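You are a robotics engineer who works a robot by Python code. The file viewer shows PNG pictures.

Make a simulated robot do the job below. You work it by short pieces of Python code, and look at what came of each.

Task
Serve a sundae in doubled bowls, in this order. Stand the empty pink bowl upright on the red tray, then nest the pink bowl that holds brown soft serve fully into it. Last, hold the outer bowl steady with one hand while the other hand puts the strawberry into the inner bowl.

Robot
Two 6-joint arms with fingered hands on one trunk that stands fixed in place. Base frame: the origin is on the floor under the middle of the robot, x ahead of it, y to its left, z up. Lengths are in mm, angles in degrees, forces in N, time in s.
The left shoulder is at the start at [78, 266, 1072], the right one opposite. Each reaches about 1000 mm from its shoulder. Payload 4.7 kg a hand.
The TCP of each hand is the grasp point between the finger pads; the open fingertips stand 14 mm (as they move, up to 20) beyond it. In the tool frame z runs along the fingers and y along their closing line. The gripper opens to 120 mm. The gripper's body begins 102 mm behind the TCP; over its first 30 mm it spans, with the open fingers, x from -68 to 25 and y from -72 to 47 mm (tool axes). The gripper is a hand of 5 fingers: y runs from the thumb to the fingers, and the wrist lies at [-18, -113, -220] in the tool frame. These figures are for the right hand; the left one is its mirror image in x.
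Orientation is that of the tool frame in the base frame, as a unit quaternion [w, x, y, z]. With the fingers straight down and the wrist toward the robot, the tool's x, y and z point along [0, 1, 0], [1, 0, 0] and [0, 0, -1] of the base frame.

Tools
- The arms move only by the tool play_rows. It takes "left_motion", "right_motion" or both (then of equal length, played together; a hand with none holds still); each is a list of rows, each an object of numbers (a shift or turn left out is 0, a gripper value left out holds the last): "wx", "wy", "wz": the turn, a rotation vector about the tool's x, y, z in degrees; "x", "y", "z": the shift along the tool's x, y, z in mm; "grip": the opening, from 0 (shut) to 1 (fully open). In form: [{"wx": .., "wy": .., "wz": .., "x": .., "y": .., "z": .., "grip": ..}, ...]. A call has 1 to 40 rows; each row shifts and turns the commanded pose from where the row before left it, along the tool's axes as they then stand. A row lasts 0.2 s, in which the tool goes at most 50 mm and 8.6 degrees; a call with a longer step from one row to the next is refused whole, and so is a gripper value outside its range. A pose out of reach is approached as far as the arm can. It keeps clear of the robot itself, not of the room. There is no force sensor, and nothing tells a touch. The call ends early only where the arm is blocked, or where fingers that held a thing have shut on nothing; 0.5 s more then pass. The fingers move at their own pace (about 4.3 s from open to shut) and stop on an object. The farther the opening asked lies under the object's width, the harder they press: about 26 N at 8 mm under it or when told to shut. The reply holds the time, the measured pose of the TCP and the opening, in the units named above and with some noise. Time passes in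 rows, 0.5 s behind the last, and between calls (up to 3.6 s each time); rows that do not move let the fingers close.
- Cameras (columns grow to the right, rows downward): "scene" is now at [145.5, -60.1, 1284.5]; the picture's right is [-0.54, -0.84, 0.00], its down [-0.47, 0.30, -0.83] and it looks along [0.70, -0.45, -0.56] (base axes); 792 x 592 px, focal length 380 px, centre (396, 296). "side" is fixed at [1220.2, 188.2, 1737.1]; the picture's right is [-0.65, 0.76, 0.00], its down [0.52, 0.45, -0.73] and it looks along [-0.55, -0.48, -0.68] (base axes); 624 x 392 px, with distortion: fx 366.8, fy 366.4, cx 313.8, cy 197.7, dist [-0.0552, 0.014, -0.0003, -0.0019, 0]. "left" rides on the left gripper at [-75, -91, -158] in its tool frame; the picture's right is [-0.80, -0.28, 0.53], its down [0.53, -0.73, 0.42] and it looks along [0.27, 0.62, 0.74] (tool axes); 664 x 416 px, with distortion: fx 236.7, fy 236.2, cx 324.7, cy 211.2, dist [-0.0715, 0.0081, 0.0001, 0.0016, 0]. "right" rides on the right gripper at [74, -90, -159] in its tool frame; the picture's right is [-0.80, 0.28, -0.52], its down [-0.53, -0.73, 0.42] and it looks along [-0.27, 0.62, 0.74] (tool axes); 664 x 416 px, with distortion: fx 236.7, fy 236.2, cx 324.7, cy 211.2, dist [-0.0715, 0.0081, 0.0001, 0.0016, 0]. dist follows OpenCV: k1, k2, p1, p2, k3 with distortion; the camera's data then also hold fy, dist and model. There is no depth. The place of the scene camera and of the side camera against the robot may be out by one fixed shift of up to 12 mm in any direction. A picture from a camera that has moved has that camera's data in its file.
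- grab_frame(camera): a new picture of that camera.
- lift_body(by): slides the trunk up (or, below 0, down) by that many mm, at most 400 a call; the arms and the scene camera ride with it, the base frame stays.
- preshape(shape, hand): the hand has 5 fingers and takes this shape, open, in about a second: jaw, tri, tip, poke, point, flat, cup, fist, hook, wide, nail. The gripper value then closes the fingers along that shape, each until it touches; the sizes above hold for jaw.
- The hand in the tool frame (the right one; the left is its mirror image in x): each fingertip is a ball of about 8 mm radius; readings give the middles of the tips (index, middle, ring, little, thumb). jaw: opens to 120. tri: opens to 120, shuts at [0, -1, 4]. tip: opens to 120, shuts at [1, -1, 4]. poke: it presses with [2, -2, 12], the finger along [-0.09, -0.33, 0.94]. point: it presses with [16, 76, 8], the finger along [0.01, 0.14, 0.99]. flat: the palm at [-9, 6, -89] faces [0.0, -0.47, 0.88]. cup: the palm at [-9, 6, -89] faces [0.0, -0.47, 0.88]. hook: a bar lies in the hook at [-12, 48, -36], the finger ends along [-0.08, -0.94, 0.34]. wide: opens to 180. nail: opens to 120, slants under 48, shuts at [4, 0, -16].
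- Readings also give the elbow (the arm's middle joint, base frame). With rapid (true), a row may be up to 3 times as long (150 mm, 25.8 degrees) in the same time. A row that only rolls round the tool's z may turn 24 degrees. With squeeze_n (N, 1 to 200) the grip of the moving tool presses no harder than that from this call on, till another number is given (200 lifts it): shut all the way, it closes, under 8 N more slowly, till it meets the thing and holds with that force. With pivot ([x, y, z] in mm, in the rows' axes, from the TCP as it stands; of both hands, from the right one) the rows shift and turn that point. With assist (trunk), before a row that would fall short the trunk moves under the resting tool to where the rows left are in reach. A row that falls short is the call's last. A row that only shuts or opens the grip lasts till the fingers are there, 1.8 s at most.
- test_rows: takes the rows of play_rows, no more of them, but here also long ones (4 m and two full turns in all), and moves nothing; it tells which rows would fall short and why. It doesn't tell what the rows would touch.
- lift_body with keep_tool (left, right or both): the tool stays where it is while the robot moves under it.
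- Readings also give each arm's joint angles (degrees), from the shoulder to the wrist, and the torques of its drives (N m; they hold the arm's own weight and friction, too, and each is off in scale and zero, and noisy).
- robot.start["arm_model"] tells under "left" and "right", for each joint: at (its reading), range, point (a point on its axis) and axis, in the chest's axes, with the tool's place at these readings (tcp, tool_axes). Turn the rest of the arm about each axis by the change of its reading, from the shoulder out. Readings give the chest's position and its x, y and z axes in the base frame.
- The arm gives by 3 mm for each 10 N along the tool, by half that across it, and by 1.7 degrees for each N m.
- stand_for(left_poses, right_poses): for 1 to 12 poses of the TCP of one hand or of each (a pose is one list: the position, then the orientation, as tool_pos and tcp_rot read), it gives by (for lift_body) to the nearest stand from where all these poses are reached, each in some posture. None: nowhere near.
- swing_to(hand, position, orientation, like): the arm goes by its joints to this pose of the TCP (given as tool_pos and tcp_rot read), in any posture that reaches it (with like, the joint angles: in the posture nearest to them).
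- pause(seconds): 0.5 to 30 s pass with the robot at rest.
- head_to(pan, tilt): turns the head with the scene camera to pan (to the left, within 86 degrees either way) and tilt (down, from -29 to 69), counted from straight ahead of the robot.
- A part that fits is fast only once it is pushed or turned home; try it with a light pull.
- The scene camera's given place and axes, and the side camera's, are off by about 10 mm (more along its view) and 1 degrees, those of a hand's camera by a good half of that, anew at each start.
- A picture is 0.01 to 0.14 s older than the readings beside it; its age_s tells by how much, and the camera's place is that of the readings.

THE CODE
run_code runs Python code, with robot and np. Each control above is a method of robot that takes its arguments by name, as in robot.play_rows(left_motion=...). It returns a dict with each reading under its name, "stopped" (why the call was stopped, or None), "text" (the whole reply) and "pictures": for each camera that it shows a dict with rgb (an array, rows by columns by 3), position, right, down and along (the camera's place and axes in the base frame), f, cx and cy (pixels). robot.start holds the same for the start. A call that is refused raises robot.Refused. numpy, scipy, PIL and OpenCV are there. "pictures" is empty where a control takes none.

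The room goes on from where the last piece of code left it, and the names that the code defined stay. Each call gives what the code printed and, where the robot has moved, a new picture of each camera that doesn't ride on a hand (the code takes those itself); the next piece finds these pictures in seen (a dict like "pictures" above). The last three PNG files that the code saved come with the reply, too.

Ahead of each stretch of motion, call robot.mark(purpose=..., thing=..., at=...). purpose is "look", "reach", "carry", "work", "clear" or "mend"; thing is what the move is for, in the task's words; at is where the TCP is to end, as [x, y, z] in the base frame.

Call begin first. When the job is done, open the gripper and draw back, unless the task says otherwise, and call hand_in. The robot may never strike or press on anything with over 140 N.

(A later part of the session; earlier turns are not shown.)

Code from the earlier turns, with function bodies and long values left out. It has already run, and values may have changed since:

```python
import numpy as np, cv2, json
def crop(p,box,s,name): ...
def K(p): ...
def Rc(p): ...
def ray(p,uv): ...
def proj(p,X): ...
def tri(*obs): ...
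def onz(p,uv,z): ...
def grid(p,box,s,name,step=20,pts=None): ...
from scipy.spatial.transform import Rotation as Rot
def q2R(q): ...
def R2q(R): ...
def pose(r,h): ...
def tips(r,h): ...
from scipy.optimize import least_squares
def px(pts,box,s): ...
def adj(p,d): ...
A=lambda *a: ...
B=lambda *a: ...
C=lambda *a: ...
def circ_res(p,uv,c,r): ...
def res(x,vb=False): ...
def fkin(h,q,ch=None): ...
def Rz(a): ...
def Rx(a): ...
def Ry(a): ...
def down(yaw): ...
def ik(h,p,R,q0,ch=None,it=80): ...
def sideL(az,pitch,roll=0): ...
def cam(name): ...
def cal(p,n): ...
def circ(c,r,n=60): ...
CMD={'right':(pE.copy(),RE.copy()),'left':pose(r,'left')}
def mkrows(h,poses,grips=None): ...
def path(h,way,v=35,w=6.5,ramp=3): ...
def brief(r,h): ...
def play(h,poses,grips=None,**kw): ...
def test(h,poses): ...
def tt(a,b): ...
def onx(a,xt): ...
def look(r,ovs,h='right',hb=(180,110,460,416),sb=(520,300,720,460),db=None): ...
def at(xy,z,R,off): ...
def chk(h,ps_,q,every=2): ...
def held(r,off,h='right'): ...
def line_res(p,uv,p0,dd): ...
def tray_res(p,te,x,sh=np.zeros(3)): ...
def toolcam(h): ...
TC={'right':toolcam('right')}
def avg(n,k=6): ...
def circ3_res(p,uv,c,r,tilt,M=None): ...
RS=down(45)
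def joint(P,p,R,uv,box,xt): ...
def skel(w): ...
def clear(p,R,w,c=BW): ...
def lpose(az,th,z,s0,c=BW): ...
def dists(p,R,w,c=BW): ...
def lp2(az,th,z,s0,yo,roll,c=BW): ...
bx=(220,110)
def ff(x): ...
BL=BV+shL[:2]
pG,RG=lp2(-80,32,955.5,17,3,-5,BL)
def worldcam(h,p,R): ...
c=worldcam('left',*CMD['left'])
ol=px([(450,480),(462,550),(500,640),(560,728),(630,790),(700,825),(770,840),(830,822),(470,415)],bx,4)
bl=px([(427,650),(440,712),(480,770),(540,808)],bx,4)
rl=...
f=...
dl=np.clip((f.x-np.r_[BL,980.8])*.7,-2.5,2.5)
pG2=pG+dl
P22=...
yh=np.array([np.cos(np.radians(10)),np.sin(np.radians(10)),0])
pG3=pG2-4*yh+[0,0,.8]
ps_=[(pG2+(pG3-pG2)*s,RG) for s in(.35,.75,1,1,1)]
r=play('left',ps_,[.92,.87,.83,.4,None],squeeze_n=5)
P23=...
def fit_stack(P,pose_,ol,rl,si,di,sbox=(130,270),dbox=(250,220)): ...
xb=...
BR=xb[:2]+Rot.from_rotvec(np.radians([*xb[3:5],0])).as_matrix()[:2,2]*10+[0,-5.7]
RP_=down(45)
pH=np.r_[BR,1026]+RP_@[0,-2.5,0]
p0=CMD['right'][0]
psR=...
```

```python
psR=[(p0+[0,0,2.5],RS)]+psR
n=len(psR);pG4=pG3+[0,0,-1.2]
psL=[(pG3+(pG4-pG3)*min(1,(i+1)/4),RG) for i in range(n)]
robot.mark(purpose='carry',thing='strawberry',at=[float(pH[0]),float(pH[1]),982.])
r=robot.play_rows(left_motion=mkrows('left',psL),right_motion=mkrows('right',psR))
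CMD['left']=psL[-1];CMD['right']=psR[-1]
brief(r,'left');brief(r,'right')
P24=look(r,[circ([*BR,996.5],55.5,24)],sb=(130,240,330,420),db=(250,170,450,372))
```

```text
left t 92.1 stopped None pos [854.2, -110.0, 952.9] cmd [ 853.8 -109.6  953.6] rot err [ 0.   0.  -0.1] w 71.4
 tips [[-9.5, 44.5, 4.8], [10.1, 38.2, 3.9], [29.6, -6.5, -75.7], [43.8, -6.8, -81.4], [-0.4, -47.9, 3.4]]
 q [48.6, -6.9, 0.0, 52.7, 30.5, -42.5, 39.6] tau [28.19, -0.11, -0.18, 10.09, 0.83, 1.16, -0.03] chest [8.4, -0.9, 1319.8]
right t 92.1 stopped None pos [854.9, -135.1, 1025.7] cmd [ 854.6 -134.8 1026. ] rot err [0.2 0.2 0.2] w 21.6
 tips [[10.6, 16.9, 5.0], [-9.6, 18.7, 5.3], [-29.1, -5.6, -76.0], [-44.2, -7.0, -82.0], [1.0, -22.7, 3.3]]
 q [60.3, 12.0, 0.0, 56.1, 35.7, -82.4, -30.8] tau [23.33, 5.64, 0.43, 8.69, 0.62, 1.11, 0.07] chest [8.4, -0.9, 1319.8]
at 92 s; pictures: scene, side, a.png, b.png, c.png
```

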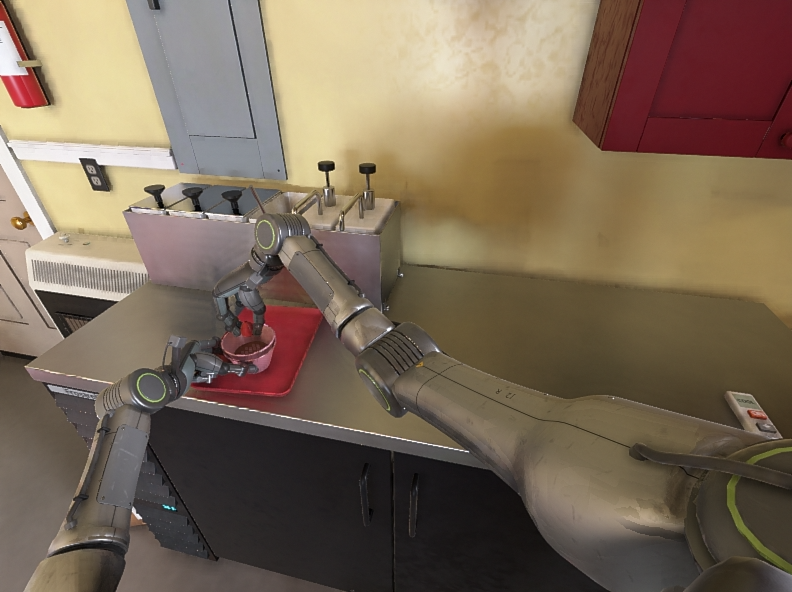

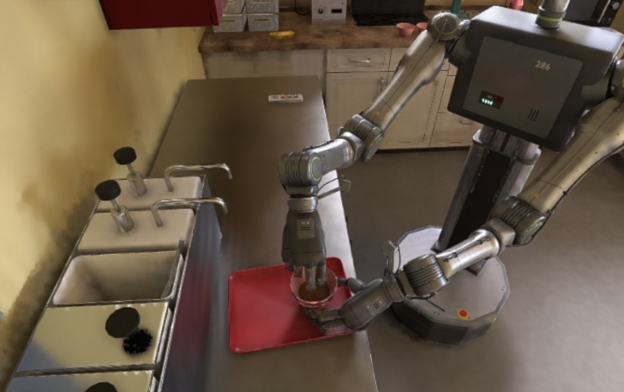

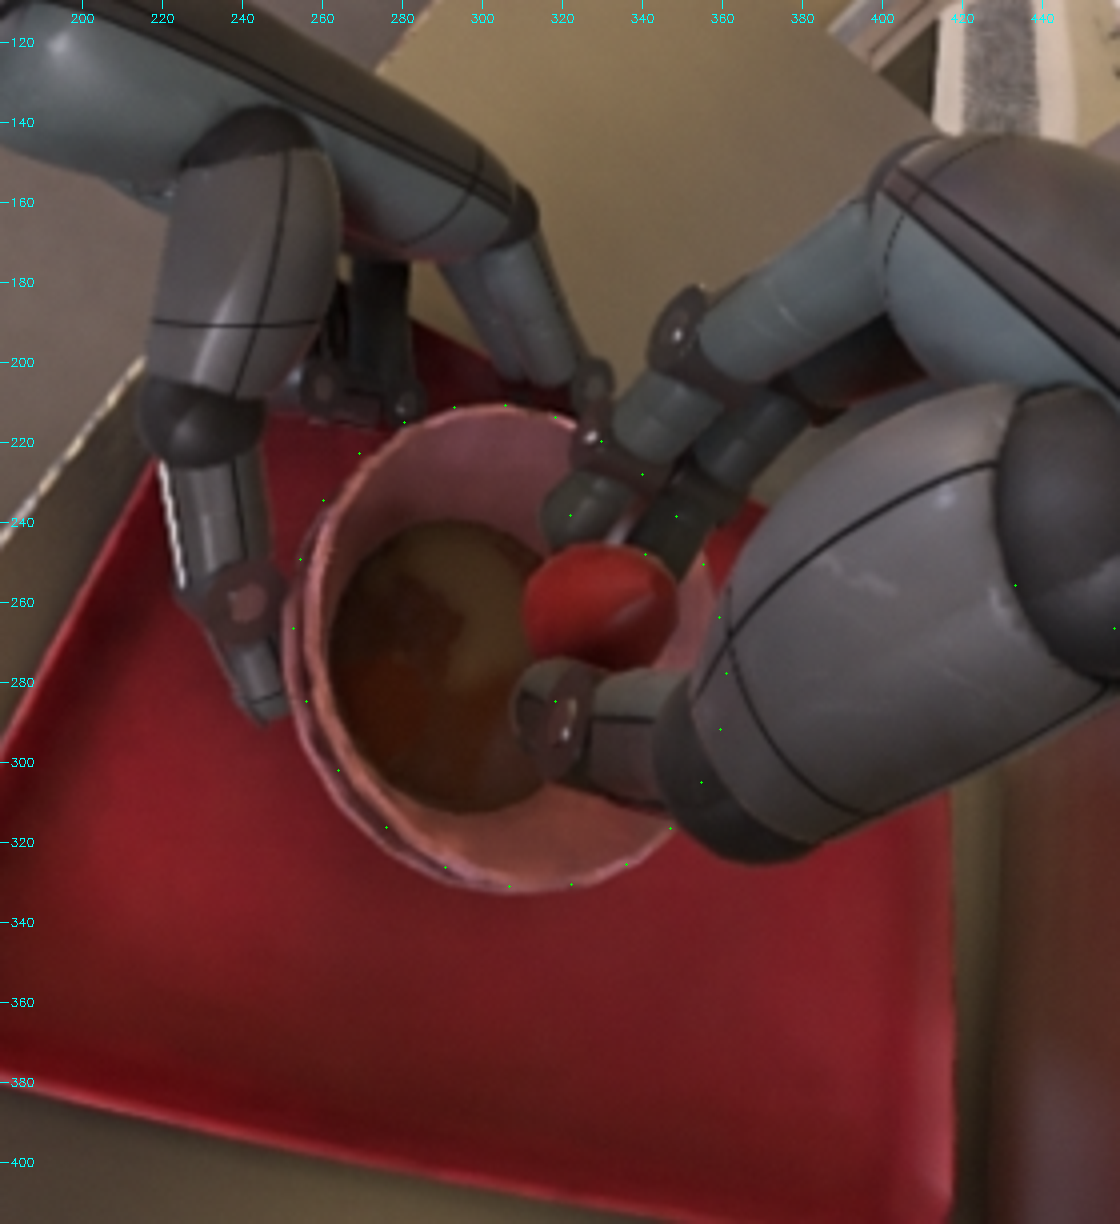

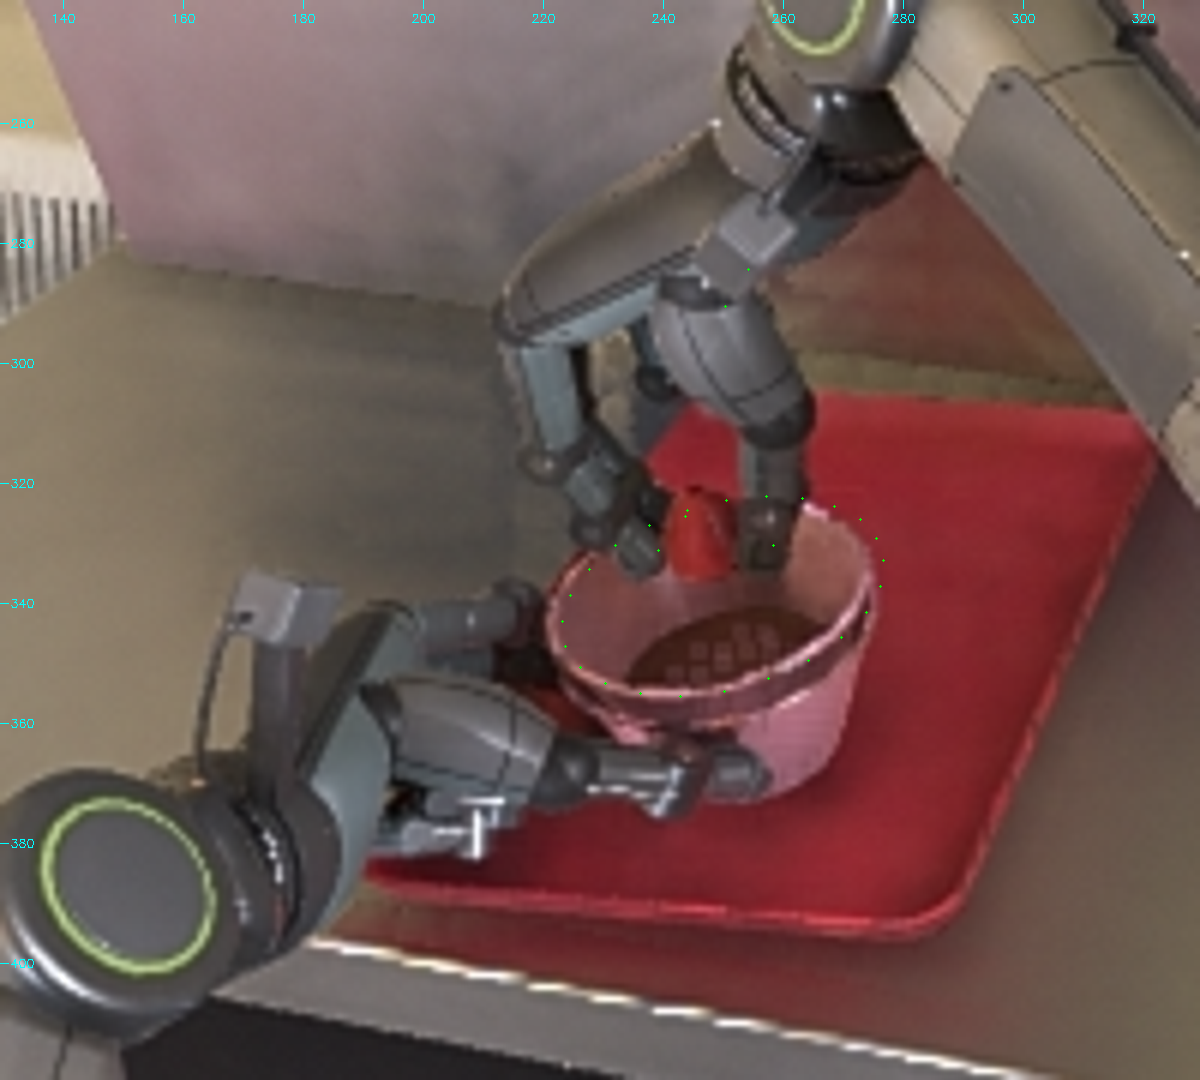

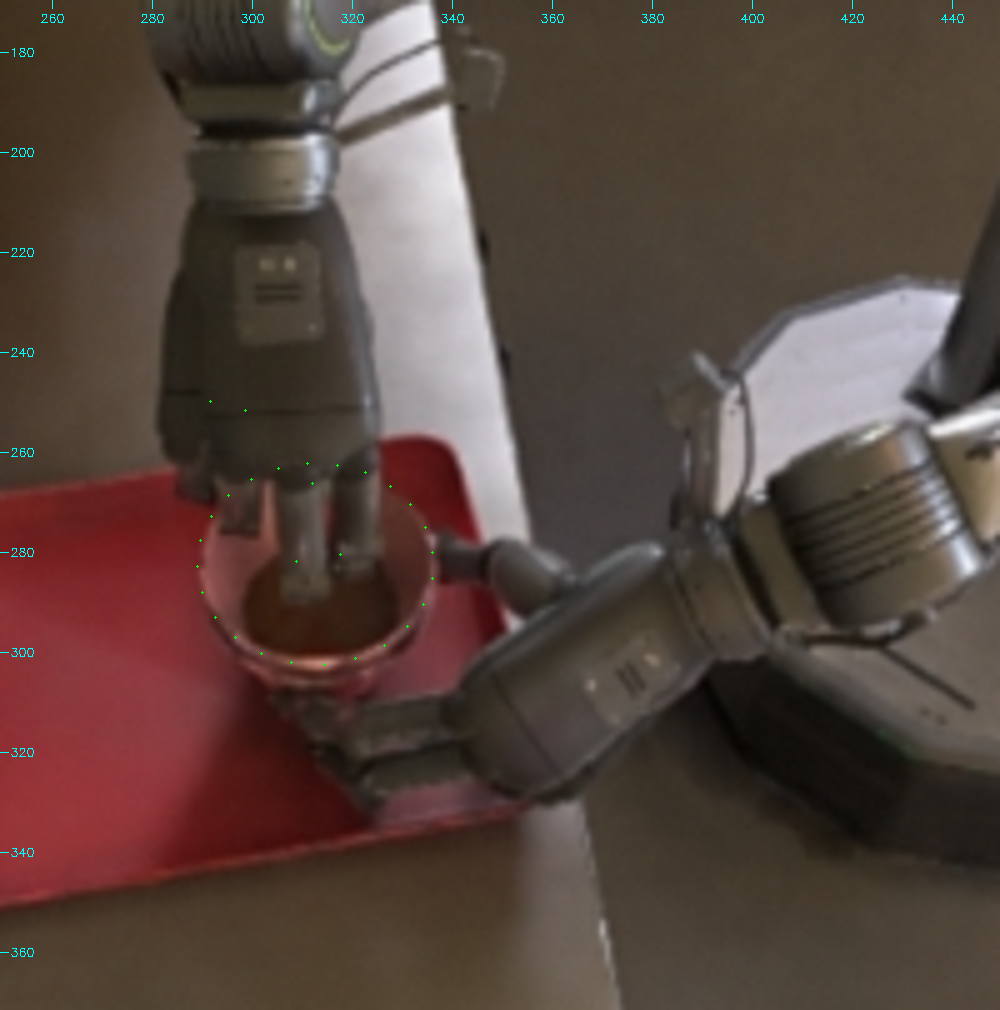

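```python
ui=px([(303,620),(318,530),(365,460),(430,415),(495,403),(560,413),(718,580),(665,822),(600,875),(520,895),(440,872),(375,815),(322,720)],(180,110),4)
fi=least_squares(lambda x:np.r_[circ_res(TC['right'],ui,x,55.5),(x[2]-30.3)],[0,2,30]);print(fi.x,fi.fun)
d=np.clip([fi.x[0]+.5,fi.x[1]-2.5],-5,5)
pD=pH+RP_@[d[0],d[1],44]
r=play('right',path('right',[(pD,RP_)],v=7));brief(r,'left')
P25=look(r,[circ([*BR,996.5],55.5,24)],sb=(180,280,320,400))
grid(cam('left'),(260,120,500,360),5,'c.png')
```

```text
[-0.59  4.39 29.75] [ 0.85  0.54  0.84 -0.22 -0.86 -1.6  -1.51  2.87  0.83 -1.86 -2.18 -0.68  0.78 -0.55]
right t 94.5 stopped None pos [857.0, -132.9, 981.2] cmd [ 856.  -133.5  982. ] rot err [0.2 0.2 0.2] w 22.0
 tips [[9.9, 16.9, 5.1], [-10.1, 17.7, 4.7], [-29.1, -5.6, -76.0], [-44.2, -7.0, -82.0], [-0.6, -24.5, 3.8]]
 q [58.5, 10.8, 0.0, 52.6, 35.2, -77.7, -33.5] tau [22.77, 4.68, 0.1, 9.04, 0.55, 1.11, 0.05] chest [8.4, -0.9, 1319.8]
left t 94.5 stopped None pos [854.1, -110.1, 952.7] cmd [ 853.8 -109.6  953.6] rot err [ 0.   0.2 -0. ] w 70.1
 tips [[-9.5, 44.5, 4.8], [9.8, 36.9, 4.6], [29.6, -6.5, -75.7], [43.8, -6.8, -81.4], [-0.6, -47.3, 3.8]]
 q [48.6, -6.9, 0.0, 52.7, 30.5, -42.6, 39.7] tau [29.41, -0.15, 0.02, 10.25, 1.14, 1.23, -0.08] chest [8.4, -0.9, 1319.8]
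at 94 s; pictures: scene, side, a.png, b.png, c.png
```

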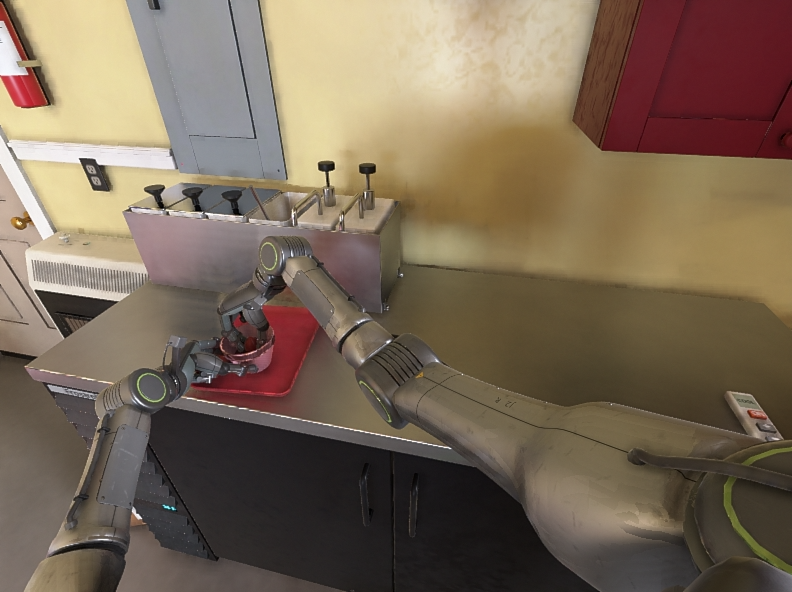

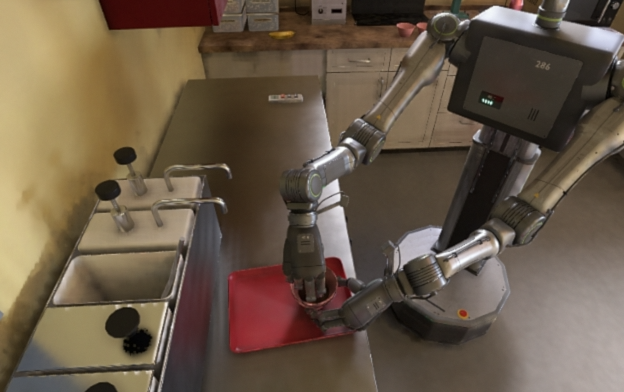

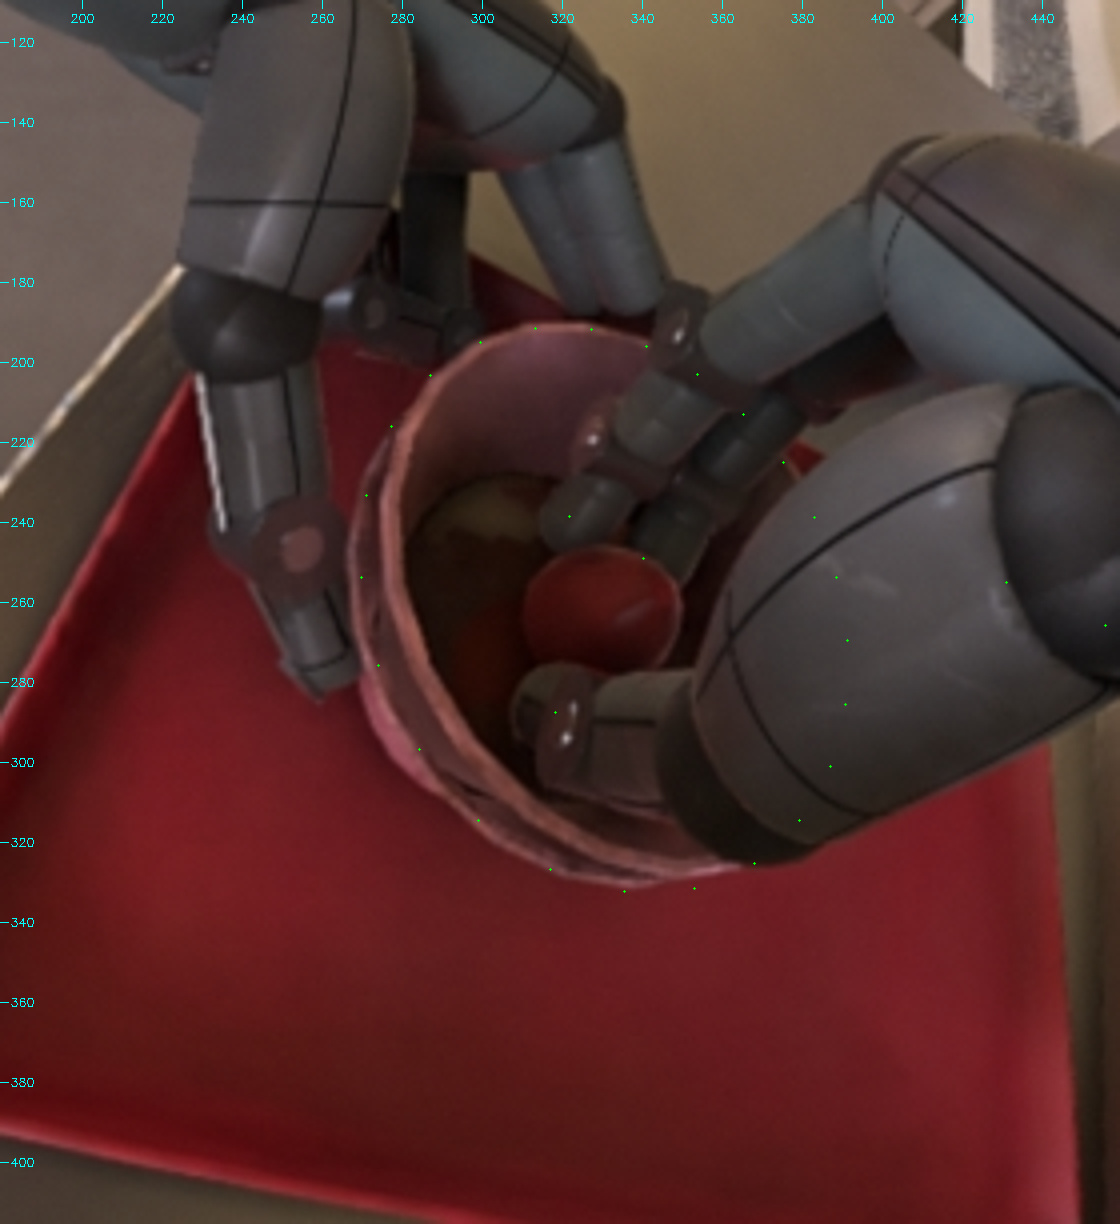

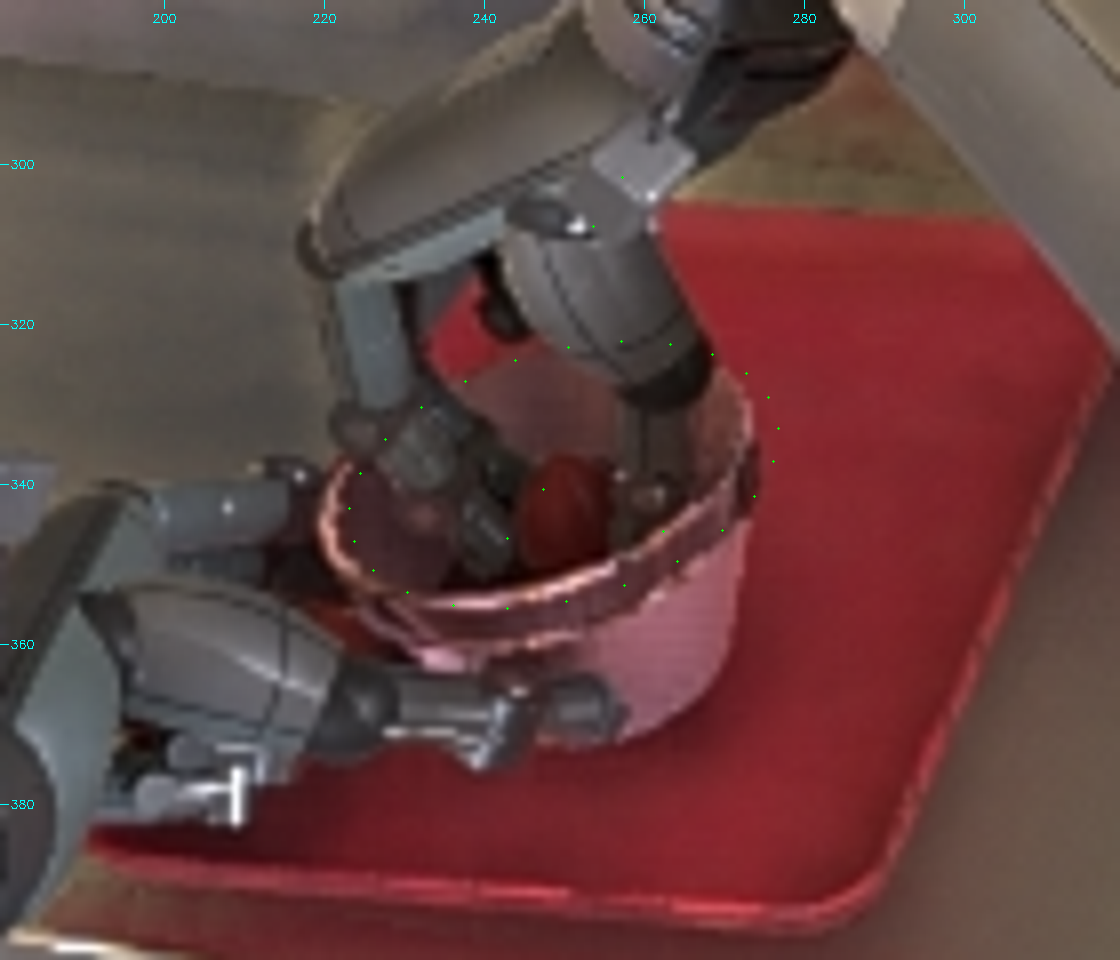

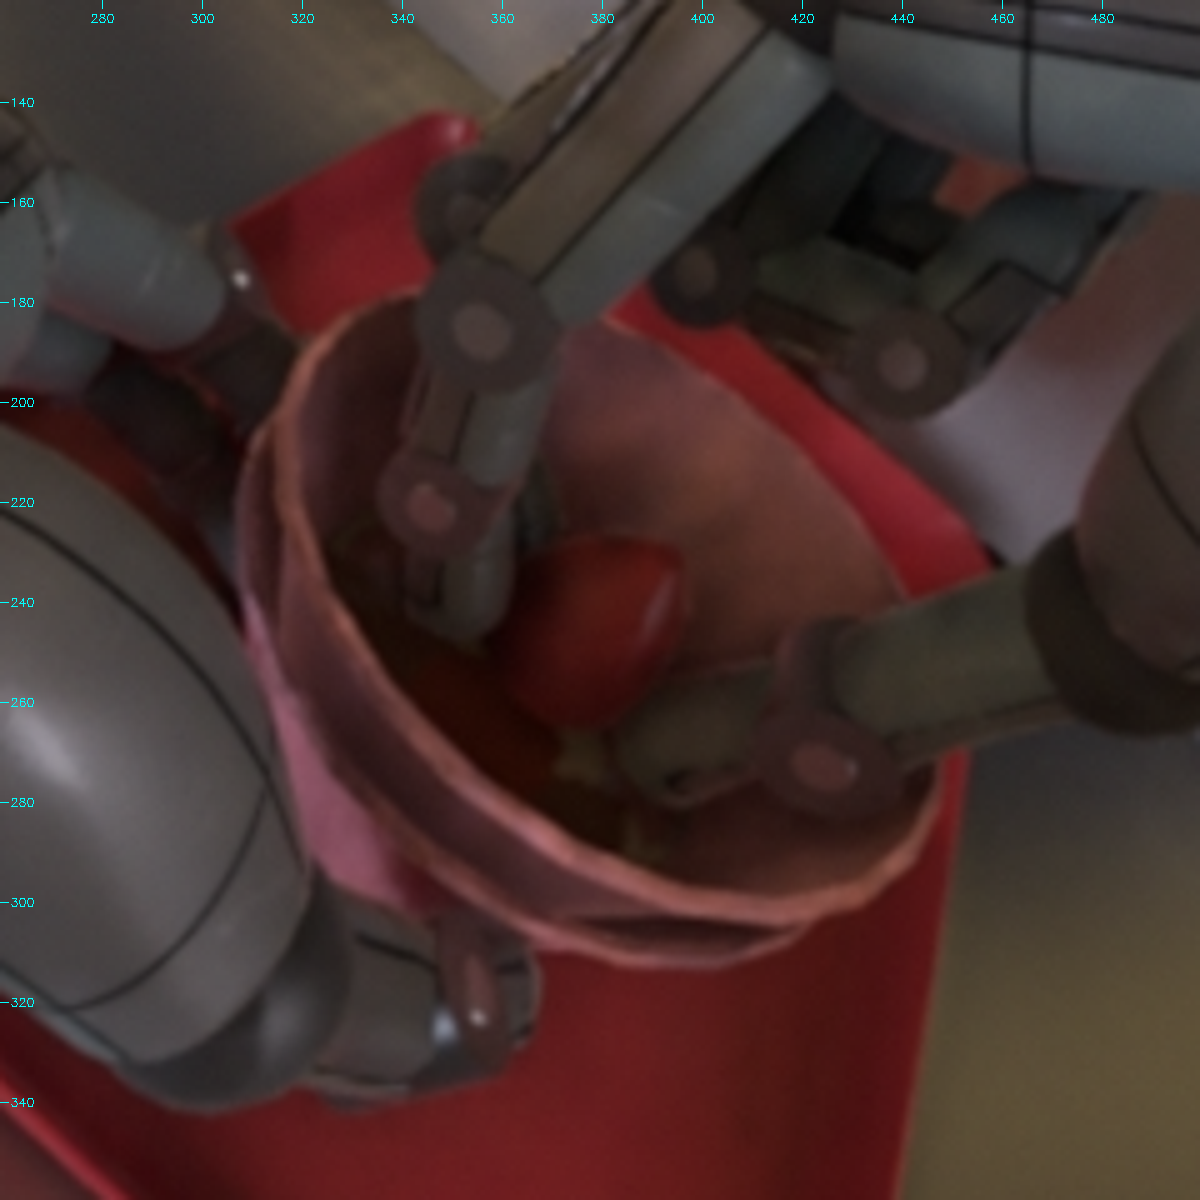

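```python
pD2=pD+RP_@[0,.8,2.]
robot.mark(purpose='clear',thing='strawberry',at=[float(v) for v in pD2])
r=play('right',[(pD2,RP_),(pD2,RP_)],[None,.295]);brief(r,'left')
P26=look(r,[circ([*BR,996.5],55.5,24)],sb=(180,280,320,400))
grid(cam('left'),(260,120,500,360),5,'c.png')
```

```text
right t 96.6 stopped None pos [856.8, -133.0, 982.5] cmd [ 856.6 -133.   980. ] rot err [ 0.2 -0.1  0.1] w 31.4
 tips [[10.4, 26.2, 4.4], [-11.8, 19.0, 3.7], [-28.8, -8.2, -66.4], [-43.4, -10.2, -73.5], [0.5, -22.3, 3.6]]
 q [58.5, 10.9, 0.0, 52.3, 35.3, -77.3, -33.7] tau [20.92, 4.72, 0.27, 7.37, 0.38, 0.9, 0.03] chest [8.0, -0.8, 1319.8]
left t 96.6 stopped None pos [853.4, -109.7, 952.5] cmd [ 853.8 -109.6  953.6] rot err [0.1 0.2 0. ] w 69.2
 tips [[-9.5, 44.5, 4.8], [9.8, 36.9, 4.6], [29.6, -6.5, -75.7], [43.8, -6.8, -81.4], [1.2, -45.7, 3.3]]
 q [48.7, -6.9, 0.0, 52.5, 30.4, -42.6, 39.9] tau [30.66, -1.67, -0.21, 11.46, 1.65, 1.32, -0.08] chest [8.0, -0.8, 1319.8]
at 97 s; pictures: scene, side, a.png, b.png, c.png
```

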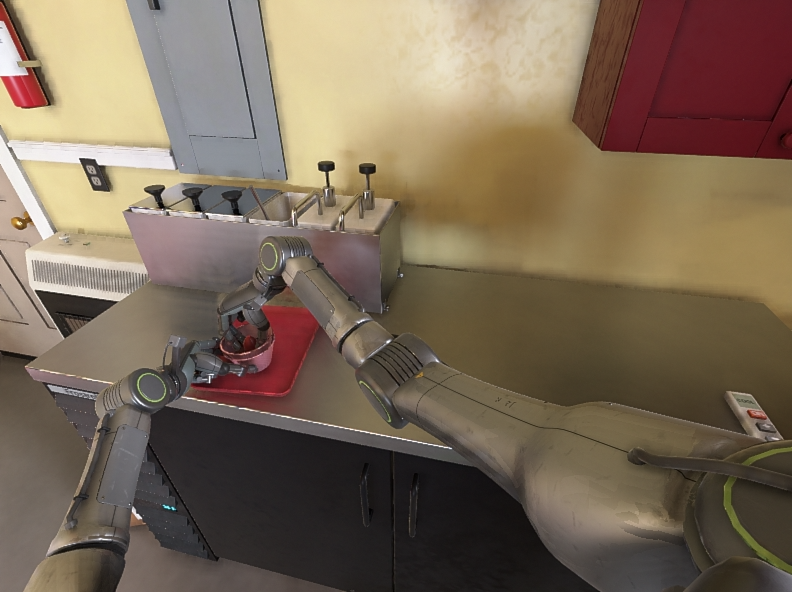

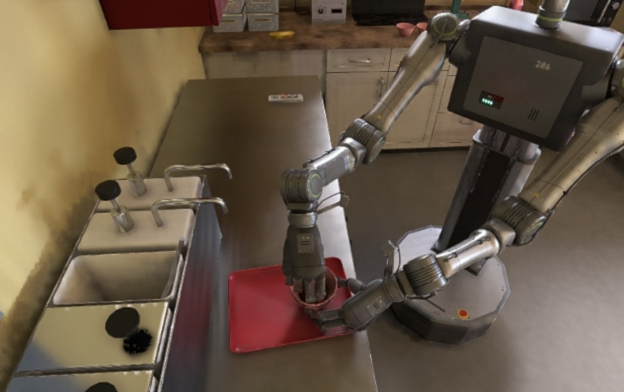

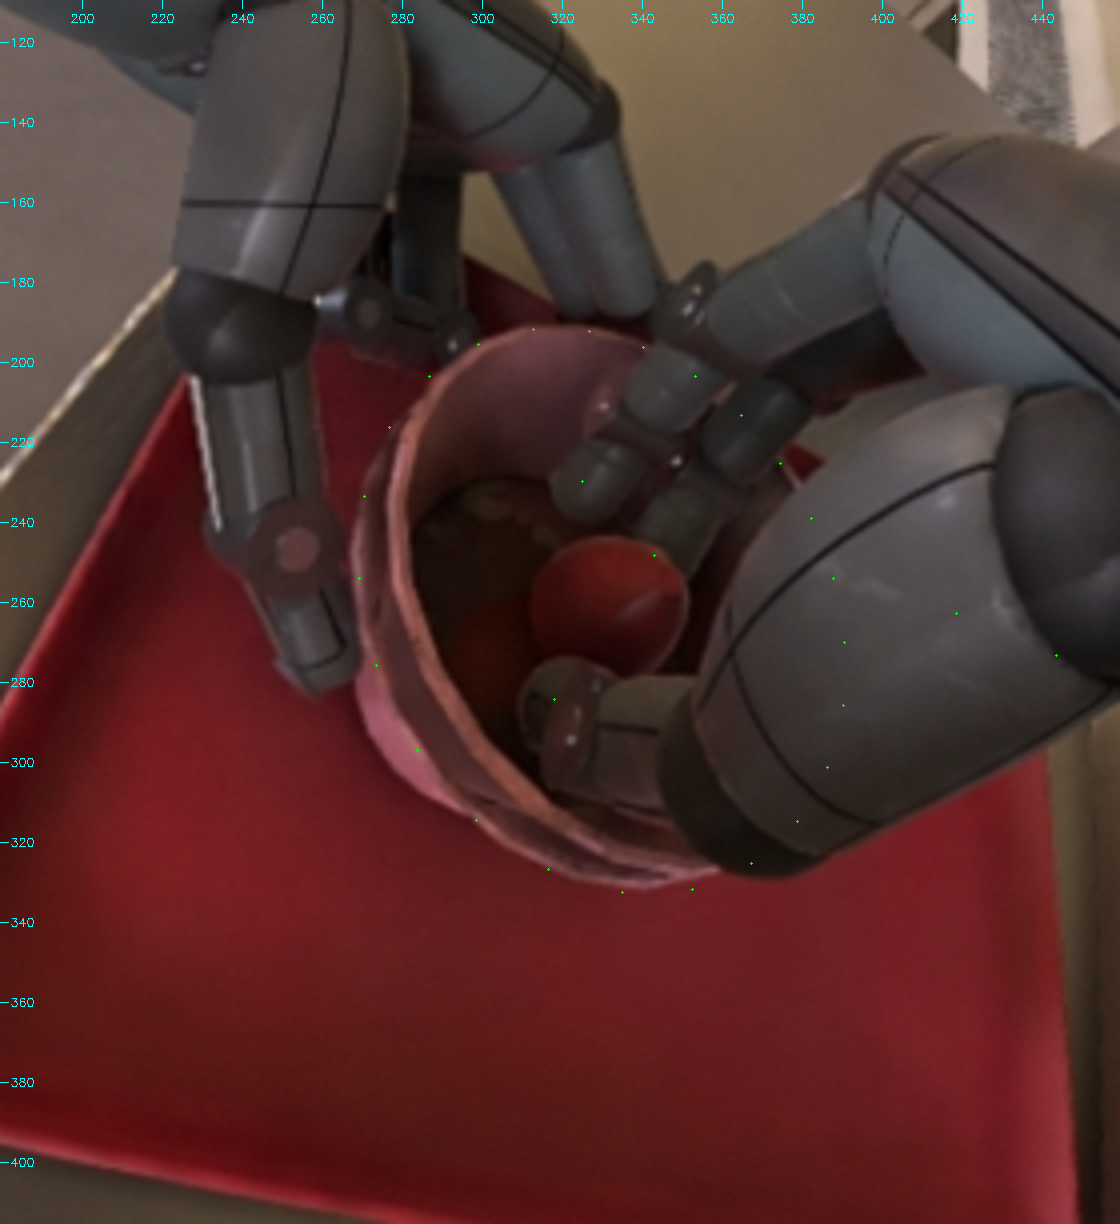

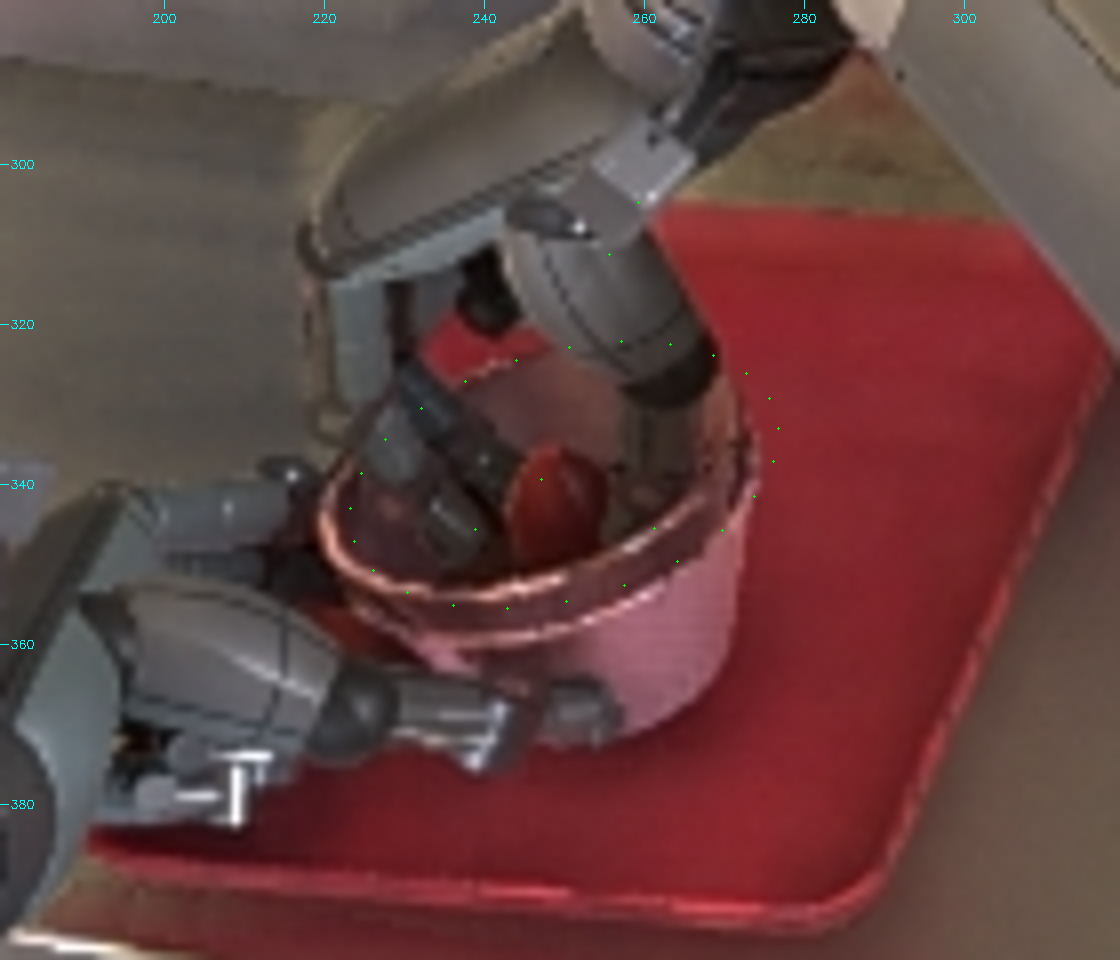

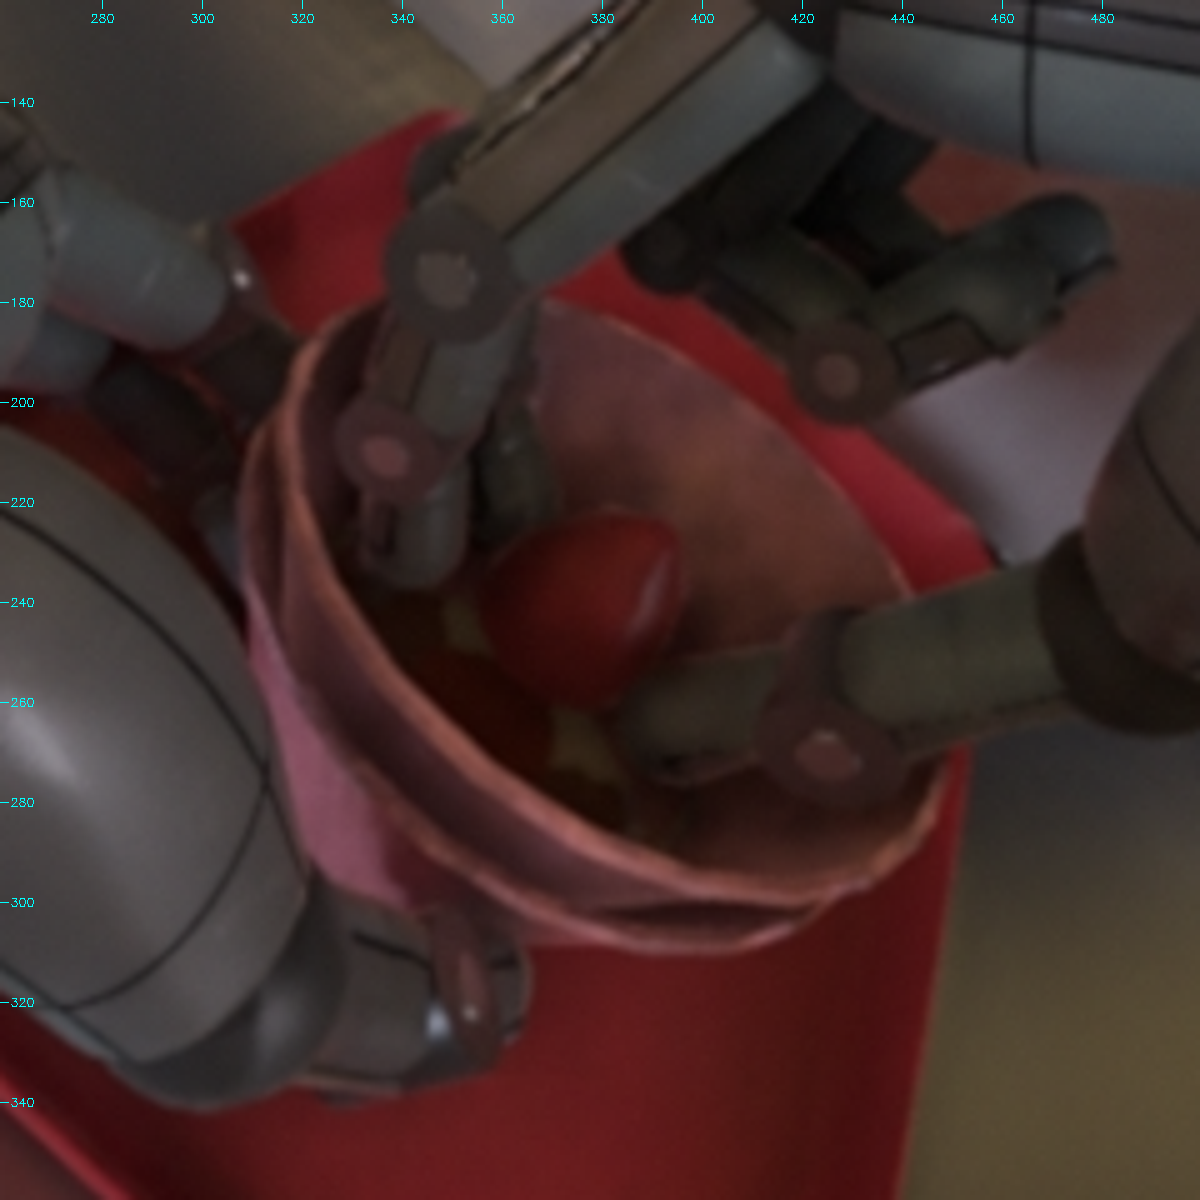

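```python
pD3=pD2+RP_@[.5,-1.5,-9.]
r=play('right',[(pD2+(pD3-pD2)*.45,RP_),(pD2+(pD3-pD2)*.85,RP_),(pD3,RP_),(pD3,RP_)],[None,None,.355,None]);brief(r,'left')
P27=look(r,[circ([*BR,996.5],55.5,24)],sb=(180,280,320,400))
grid(cam('left'),(260,120,500,360),5,'c.png')
```

```text
right t 98.1 stopped None pos [859.3, -132.1, 995.4] cmd [ 855.1 -133.7  989. ] rot err [ 0.6 -1.   0.1] w 45.0
 tips [[10.7, 27.7, 4.6], [-9.8, 30.0, 4.2], [-29.0, -9.6, -66.1], [-43.4, -10.2, -73.5], [-0.2, -32.4, 4.7]]
 q [58.9, 11.1, 0.0, 53.7, 35.5, -78.1, -33.0] tau [17.4, 4.28, -0.06, 4.86, -0.02, -0.34, -0.03] chest [6.5, -1.2, 1320.2]
left t 98.1 stopped None pos [854.0, -108.3, 952.1] cmd [ 853.8 -109.6  953.6] rot err [-0.1  0.4 -0. ] w 68.6
 tips [[-9.5, 44.5, 4.8], [9.7, 35.9, 5.2], [29.6, -6.5, -75.7], [43.8, -6.8, -81.4], [-1.3, -44.9, 3.9]]
 q [48.6, -6.9, 0.0, 52.6, 30.3, -42.5, 40.0] tau [31.06, -2.49, -0.05, 11.26, 2.06, 1.19, -0.12] chest [6.5, -1.2, 1320.2]
at 98 s; pictures: scene, side, a.png, b.png, c.png
```

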